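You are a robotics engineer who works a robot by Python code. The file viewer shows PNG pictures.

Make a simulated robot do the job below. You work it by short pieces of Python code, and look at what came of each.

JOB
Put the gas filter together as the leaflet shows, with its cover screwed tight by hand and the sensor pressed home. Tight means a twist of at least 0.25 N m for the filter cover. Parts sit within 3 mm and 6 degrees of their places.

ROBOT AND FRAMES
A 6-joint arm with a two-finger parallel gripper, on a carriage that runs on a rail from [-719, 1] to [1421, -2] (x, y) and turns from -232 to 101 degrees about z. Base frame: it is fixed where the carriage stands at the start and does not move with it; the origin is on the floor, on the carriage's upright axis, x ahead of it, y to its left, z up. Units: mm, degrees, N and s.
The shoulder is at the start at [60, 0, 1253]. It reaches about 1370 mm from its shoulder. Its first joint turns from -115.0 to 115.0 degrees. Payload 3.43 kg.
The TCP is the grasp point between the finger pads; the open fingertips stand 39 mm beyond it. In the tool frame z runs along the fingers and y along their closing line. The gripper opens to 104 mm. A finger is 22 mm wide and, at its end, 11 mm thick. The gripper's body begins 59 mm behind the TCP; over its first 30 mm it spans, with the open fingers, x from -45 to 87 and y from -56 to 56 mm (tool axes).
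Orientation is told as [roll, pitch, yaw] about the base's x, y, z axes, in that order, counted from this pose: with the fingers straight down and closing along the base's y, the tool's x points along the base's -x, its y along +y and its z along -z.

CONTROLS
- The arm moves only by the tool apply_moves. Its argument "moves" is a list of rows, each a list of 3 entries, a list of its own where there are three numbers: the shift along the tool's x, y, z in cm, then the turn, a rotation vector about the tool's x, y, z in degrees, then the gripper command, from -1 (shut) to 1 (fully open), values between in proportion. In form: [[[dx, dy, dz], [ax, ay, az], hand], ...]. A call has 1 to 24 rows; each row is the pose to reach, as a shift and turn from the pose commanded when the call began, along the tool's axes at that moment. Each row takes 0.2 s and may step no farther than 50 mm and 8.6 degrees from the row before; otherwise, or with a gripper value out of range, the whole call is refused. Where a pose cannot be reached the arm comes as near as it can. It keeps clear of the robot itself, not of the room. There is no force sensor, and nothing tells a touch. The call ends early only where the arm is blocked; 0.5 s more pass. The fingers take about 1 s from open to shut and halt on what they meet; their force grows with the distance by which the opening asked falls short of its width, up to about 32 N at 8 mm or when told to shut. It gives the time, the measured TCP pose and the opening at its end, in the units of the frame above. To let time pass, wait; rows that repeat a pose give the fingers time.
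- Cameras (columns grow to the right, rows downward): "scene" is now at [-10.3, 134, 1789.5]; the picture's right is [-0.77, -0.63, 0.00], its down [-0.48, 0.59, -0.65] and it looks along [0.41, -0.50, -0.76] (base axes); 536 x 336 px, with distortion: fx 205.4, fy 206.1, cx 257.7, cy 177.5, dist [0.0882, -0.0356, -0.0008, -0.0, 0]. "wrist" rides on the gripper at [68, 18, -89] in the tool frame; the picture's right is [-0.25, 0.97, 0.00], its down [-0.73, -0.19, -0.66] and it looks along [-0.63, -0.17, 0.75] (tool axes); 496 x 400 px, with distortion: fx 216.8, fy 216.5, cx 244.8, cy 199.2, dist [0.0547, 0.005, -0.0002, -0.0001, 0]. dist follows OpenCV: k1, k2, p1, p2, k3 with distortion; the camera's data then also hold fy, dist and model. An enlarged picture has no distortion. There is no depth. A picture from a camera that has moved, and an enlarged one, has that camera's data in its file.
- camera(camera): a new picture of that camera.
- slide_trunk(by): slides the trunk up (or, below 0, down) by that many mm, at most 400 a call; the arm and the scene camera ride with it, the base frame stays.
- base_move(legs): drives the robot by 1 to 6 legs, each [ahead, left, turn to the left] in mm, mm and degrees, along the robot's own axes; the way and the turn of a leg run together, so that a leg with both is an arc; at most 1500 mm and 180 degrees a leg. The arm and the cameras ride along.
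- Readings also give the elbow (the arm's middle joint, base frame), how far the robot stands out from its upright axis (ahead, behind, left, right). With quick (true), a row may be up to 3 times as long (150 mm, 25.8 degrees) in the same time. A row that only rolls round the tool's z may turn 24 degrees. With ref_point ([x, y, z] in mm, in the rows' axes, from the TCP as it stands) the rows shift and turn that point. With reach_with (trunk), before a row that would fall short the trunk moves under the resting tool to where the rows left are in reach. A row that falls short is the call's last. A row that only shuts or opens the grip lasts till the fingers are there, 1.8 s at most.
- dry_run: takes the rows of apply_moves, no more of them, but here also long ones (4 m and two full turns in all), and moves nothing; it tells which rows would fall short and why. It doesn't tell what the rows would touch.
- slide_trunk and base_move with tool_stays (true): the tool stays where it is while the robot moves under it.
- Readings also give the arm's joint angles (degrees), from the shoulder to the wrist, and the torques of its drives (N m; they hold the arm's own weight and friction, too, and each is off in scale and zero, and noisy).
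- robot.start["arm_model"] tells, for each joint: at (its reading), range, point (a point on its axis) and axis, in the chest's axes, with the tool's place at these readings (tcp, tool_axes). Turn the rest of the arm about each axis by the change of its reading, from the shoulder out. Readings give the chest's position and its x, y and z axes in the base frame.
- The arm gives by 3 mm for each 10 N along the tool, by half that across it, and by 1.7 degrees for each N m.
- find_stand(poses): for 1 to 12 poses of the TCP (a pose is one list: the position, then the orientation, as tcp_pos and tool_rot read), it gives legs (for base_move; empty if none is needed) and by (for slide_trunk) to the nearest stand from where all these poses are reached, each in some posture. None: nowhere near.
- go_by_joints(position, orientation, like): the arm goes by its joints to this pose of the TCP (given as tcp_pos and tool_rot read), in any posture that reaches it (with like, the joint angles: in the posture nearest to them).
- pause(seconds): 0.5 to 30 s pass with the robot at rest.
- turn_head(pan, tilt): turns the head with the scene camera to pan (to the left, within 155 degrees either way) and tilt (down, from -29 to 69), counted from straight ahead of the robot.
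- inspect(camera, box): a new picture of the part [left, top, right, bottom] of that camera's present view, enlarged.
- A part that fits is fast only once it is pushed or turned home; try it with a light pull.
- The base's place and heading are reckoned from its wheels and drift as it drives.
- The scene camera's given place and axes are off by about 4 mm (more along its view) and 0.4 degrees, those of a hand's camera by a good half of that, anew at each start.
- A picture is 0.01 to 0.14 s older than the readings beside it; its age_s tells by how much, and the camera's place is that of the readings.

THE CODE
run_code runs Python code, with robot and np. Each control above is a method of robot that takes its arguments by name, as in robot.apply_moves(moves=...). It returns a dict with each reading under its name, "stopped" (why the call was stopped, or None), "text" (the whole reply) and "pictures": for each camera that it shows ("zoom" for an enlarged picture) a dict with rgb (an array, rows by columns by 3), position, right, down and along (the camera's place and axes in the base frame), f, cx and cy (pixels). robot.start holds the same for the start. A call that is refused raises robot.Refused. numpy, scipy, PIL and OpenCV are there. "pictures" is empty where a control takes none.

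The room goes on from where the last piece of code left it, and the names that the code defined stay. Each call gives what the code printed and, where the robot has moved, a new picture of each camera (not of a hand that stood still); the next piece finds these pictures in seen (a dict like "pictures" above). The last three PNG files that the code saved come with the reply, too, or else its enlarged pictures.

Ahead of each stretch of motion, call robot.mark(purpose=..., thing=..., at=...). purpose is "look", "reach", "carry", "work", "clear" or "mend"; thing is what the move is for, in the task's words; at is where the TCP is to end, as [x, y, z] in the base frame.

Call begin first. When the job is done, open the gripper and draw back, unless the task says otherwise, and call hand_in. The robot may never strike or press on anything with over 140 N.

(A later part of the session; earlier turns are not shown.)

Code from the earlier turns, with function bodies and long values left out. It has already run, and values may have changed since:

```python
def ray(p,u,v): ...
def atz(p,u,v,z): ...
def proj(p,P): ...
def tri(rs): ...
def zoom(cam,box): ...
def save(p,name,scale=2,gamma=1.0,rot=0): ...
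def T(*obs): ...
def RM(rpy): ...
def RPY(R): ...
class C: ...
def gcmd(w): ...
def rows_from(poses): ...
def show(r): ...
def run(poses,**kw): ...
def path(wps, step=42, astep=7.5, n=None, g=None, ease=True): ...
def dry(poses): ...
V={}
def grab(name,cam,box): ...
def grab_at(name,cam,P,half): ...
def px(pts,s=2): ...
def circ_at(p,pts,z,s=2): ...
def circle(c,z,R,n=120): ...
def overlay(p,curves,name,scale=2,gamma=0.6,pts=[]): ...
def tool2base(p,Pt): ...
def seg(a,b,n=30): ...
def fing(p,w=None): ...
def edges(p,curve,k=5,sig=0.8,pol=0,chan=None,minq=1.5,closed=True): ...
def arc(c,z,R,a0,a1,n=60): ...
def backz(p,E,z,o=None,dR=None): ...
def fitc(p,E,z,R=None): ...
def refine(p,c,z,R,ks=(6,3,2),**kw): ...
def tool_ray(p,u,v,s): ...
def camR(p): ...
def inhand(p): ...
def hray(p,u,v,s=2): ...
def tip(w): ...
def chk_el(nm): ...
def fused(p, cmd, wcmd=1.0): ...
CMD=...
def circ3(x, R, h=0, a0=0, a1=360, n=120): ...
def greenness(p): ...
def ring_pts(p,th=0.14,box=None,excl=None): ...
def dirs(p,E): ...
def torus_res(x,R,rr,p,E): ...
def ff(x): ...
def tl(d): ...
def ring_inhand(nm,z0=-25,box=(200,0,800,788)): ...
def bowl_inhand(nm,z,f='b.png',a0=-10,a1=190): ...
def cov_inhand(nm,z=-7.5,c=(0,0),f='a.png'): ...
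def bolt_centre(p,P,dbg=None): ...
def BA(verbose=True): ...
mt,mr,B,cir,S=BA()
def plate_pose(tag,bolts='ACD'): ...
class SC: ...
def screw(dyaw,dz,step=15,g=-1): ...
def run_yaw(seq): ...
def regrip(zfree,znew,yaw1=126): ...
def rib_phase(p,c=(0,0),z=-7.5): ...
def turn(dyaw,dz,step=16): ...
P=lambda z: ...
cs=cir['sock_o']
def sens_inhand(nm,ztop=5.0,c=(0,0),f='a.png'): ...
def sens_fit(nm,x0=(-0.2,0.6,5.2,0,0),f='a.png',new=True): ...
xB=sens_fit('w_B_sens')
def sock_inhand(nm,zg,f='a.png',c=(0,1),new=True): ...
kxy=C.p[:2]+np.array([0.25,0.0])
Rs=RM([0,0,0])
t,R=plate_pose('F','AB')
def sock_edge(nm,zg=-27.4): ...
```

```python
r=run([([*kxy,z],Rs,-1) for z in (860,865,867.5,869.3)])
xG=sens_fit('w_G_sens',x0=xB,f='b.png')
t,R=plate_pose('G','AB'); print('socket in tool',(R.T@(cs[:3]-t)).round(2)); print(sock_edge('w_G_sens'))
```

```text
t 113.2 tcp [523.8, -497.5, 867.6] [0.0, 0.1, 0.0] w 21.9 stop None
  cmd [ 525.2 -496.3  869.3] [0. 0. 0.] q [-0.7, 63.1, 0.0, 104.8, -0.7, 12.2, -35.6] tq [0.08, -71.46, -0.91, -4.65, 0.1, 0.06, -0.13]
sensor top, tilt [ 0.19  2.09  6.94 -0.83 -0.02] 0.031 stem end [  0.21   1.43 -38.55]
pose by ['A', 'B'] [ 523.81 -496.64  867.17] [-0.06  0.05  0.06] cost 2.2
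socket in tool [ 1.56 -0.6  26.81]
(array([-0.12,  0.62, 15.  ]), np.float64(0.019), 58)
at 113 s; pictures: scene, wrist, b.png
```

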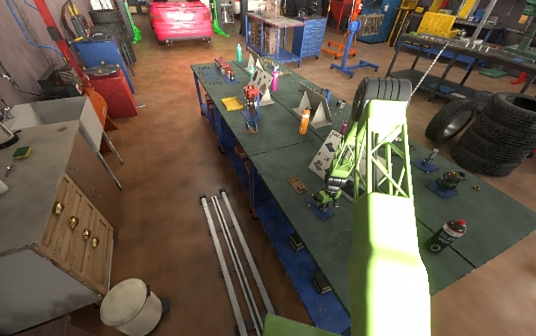

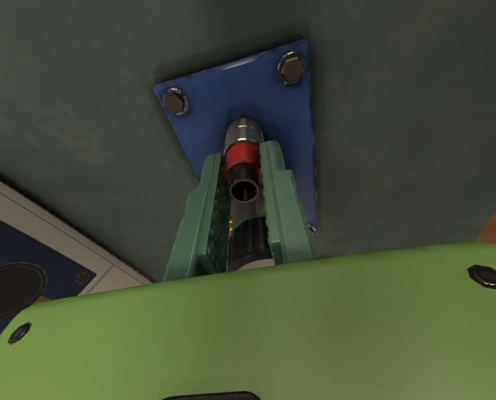

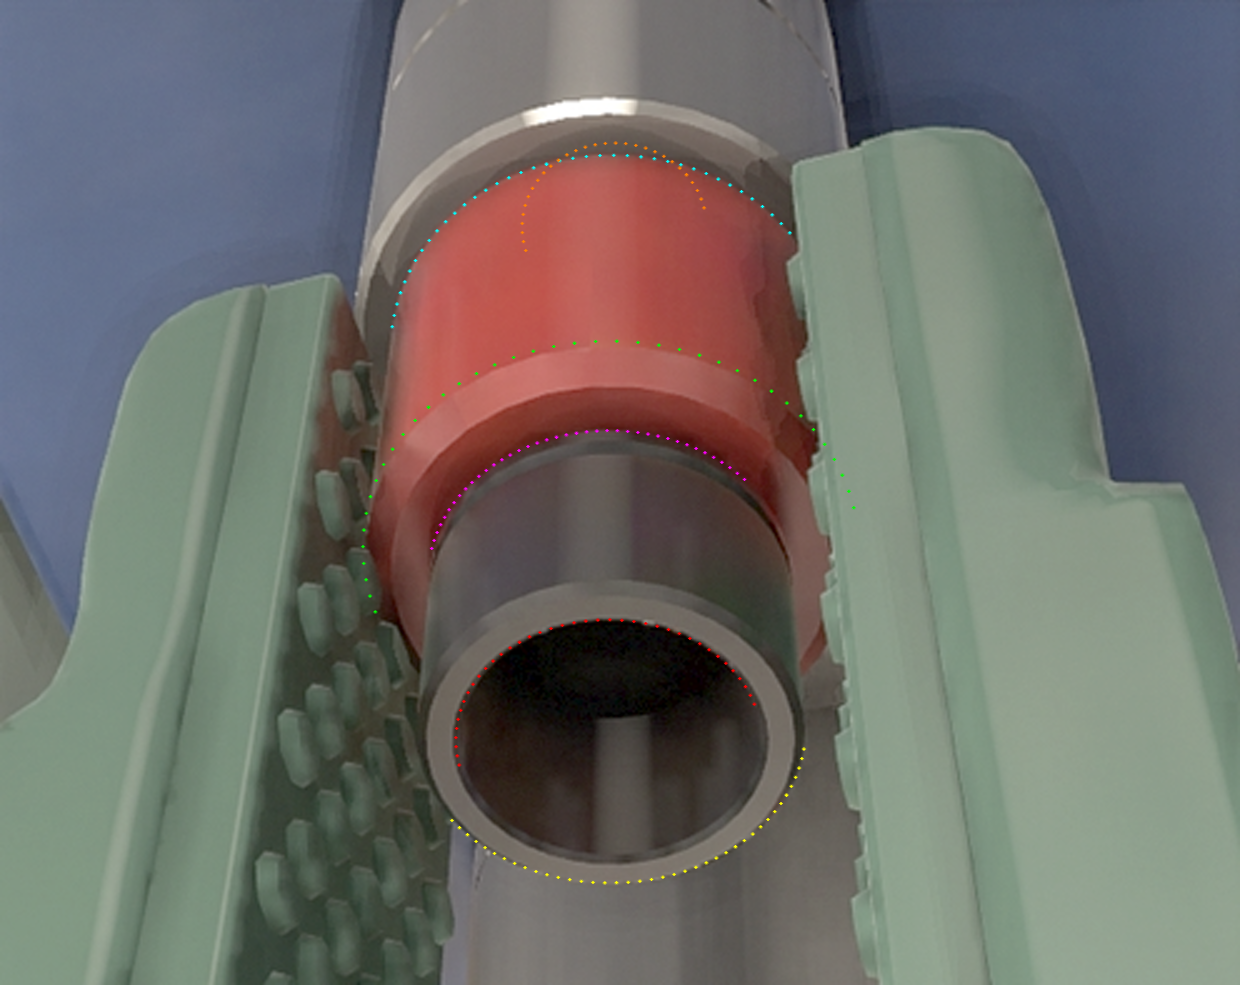

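```python
robot.mark(purpose='clear',thing='sensor',at=[500,-400,1010])
r=run([([*kxy,867.5],Rs,gcmd(28)),([*kxy,869],Rs,gcmd(36)),([*kxy,878],Rs,gcmd(44)),([*kxy,895],Rs,gcmd(52)),([524,-494,920],RM([0,0,-3]),gcmd(65)),
       ([520,-478,950],RM([0,0,-10]),gcmd(85)),([513,-453,977],RM([0,0,-18]),1),([506,-425,997],RM([0,0,-26]),1),([502,-407,1007],RM([0,0,-32]),1),([500,-400,1010],RM([0,0,-35]),1)])
CMD['H']=tuple(C.p)
p=grab_at('w_H','wrist',[556,-497,850],60); f=fused(p,C.p,0.5)
cb=cir['bowl_in']
overlay(f,[circle(cs,872.4,7.55),circle(cs,840.4,13),circle(cb,881,27.5),circle(cb,850.8,26.8)],'a.png',2.5)
save(grab_at('s_H','scene',[570,-497,850],25),'b.png',3,0.6)
save(grab('s_H2','scene',[270,120,380,235]),'c.png',2.5,0.7)
```

```text
t 115.7 tcp [499.7, -400.1, 1011.3] [-0.1, -0.1, -34.9] w 103.9 stop None
  cmd [ 500. -400. 1010.] [  0.   0. -35.] q [-5.9, 49.7, 0.0, 117.6, -0.6, 12.4, 4.4] tq [0.17, -60.58, -0.69, -4.79, 0.08, 0.16, -0.06]
at 116 s; pictures: scene, wrist, a.png, b.png, c.png
```

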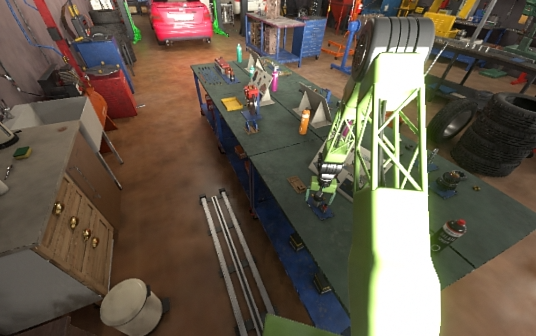

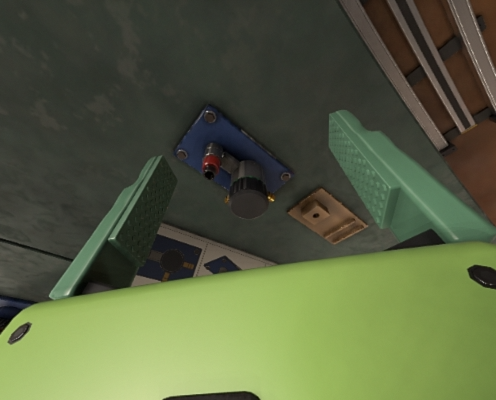

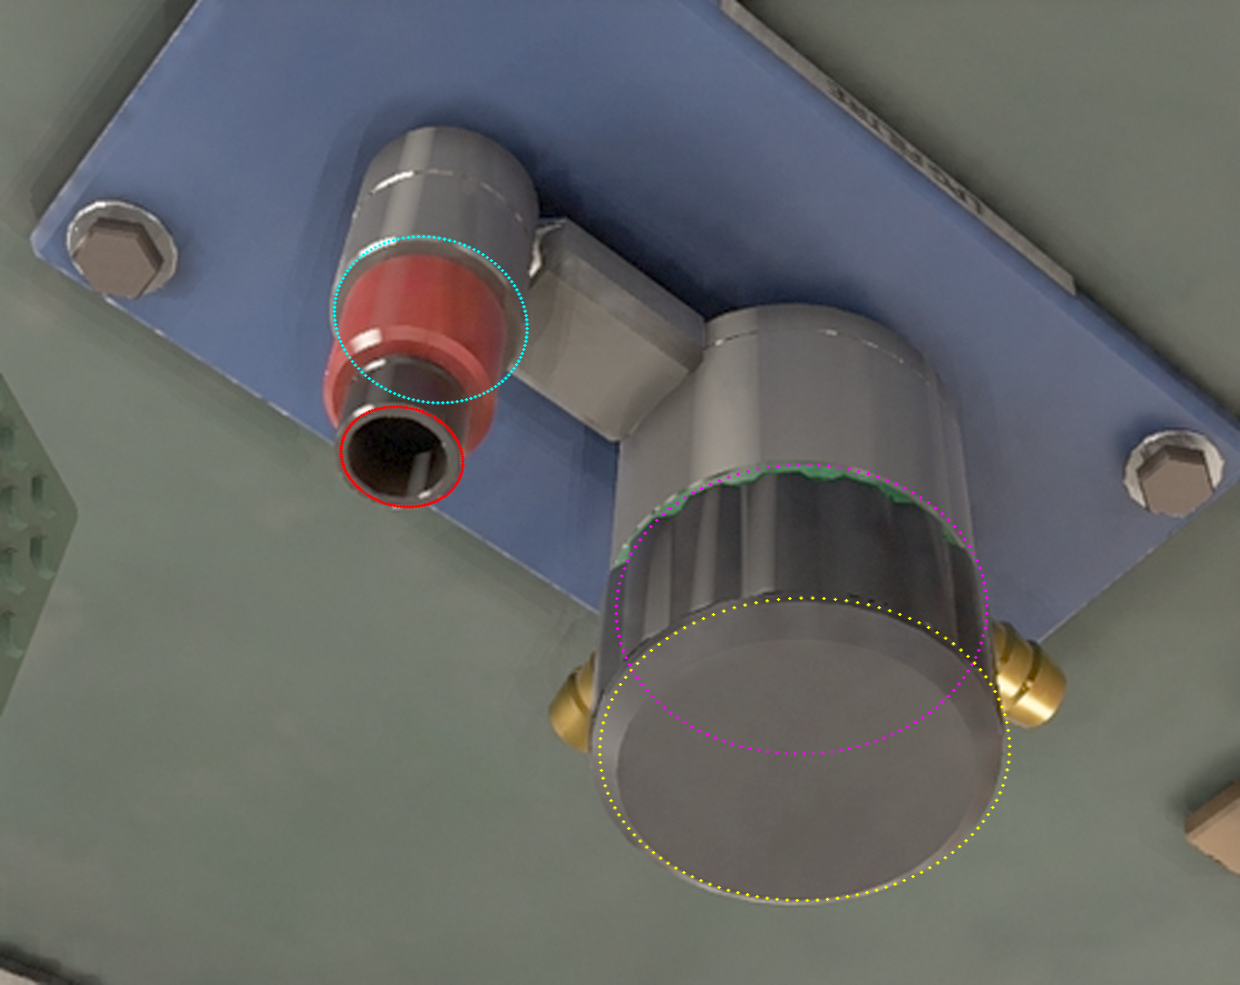

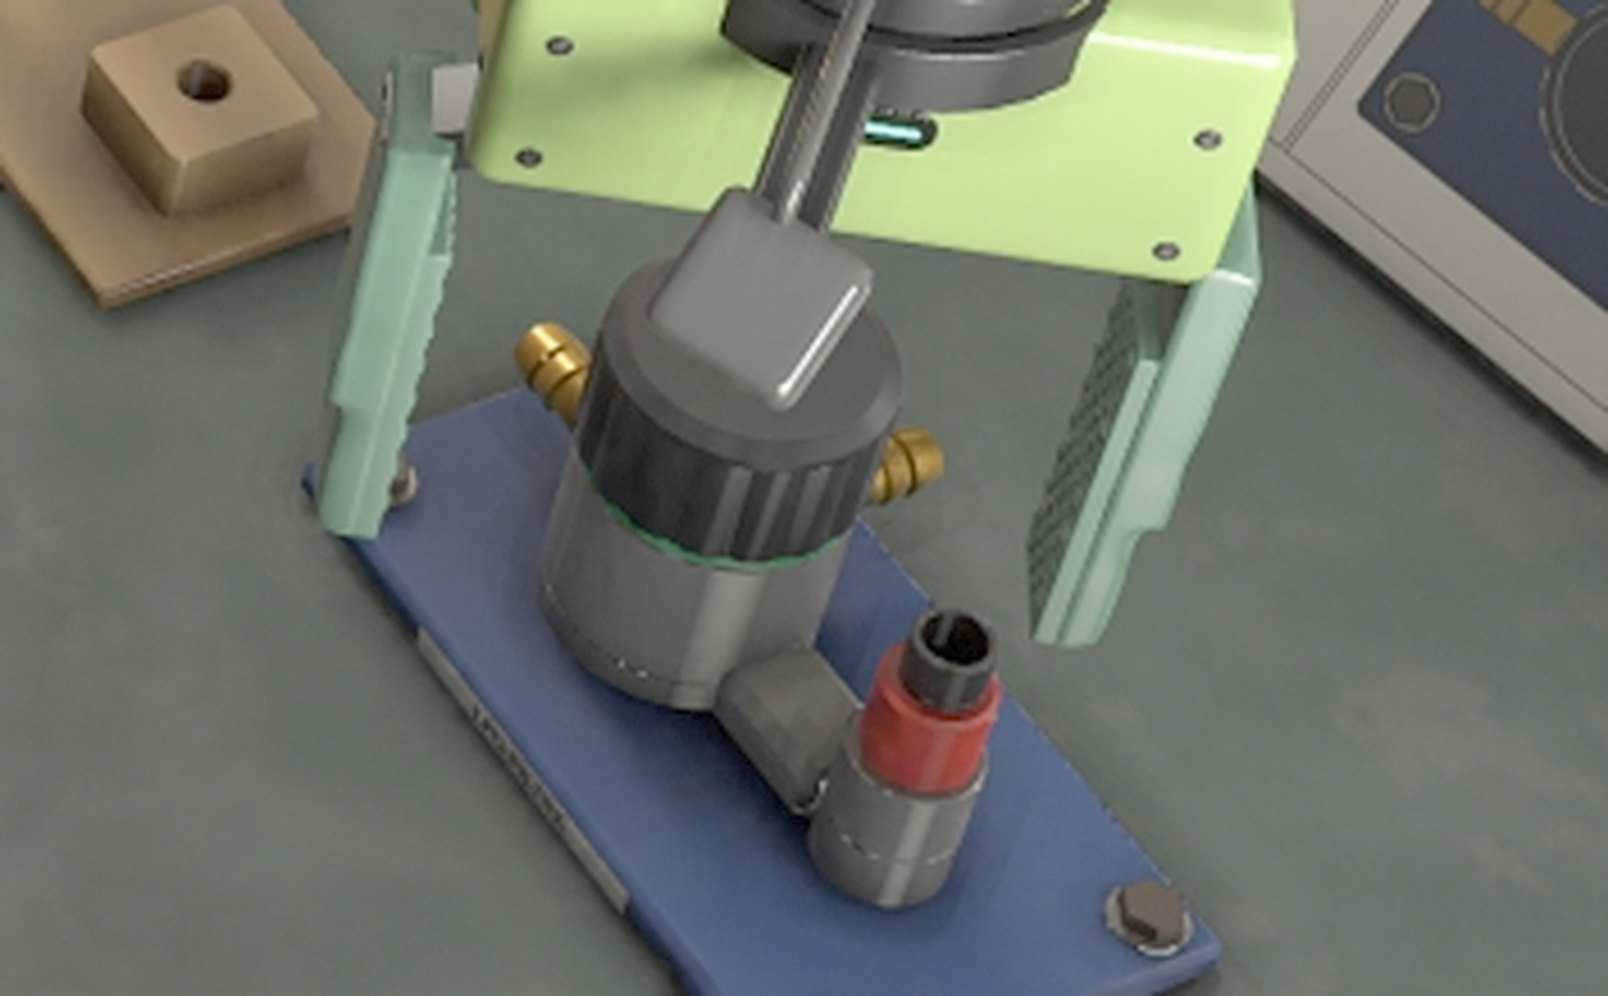

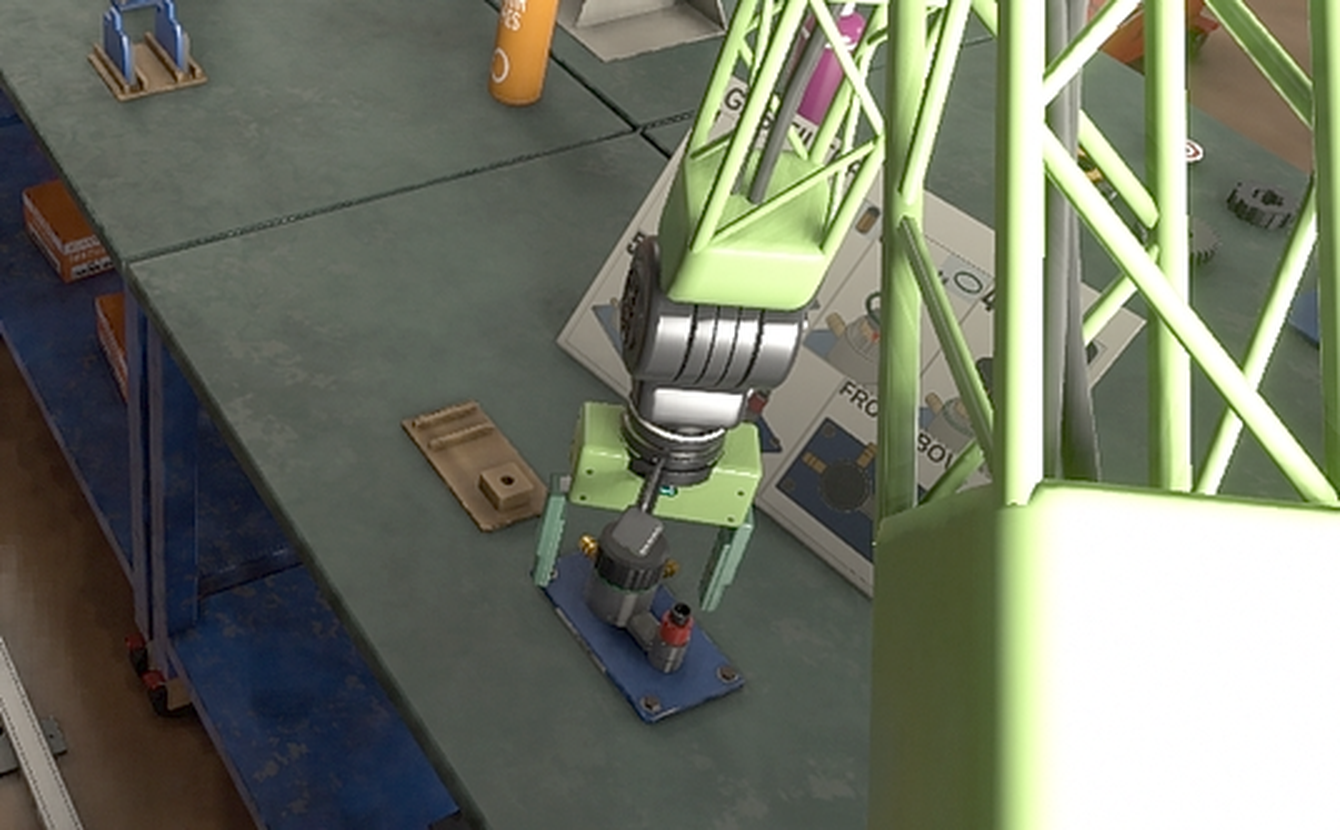

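Request:
hand_in()

```text
Handed in.
```

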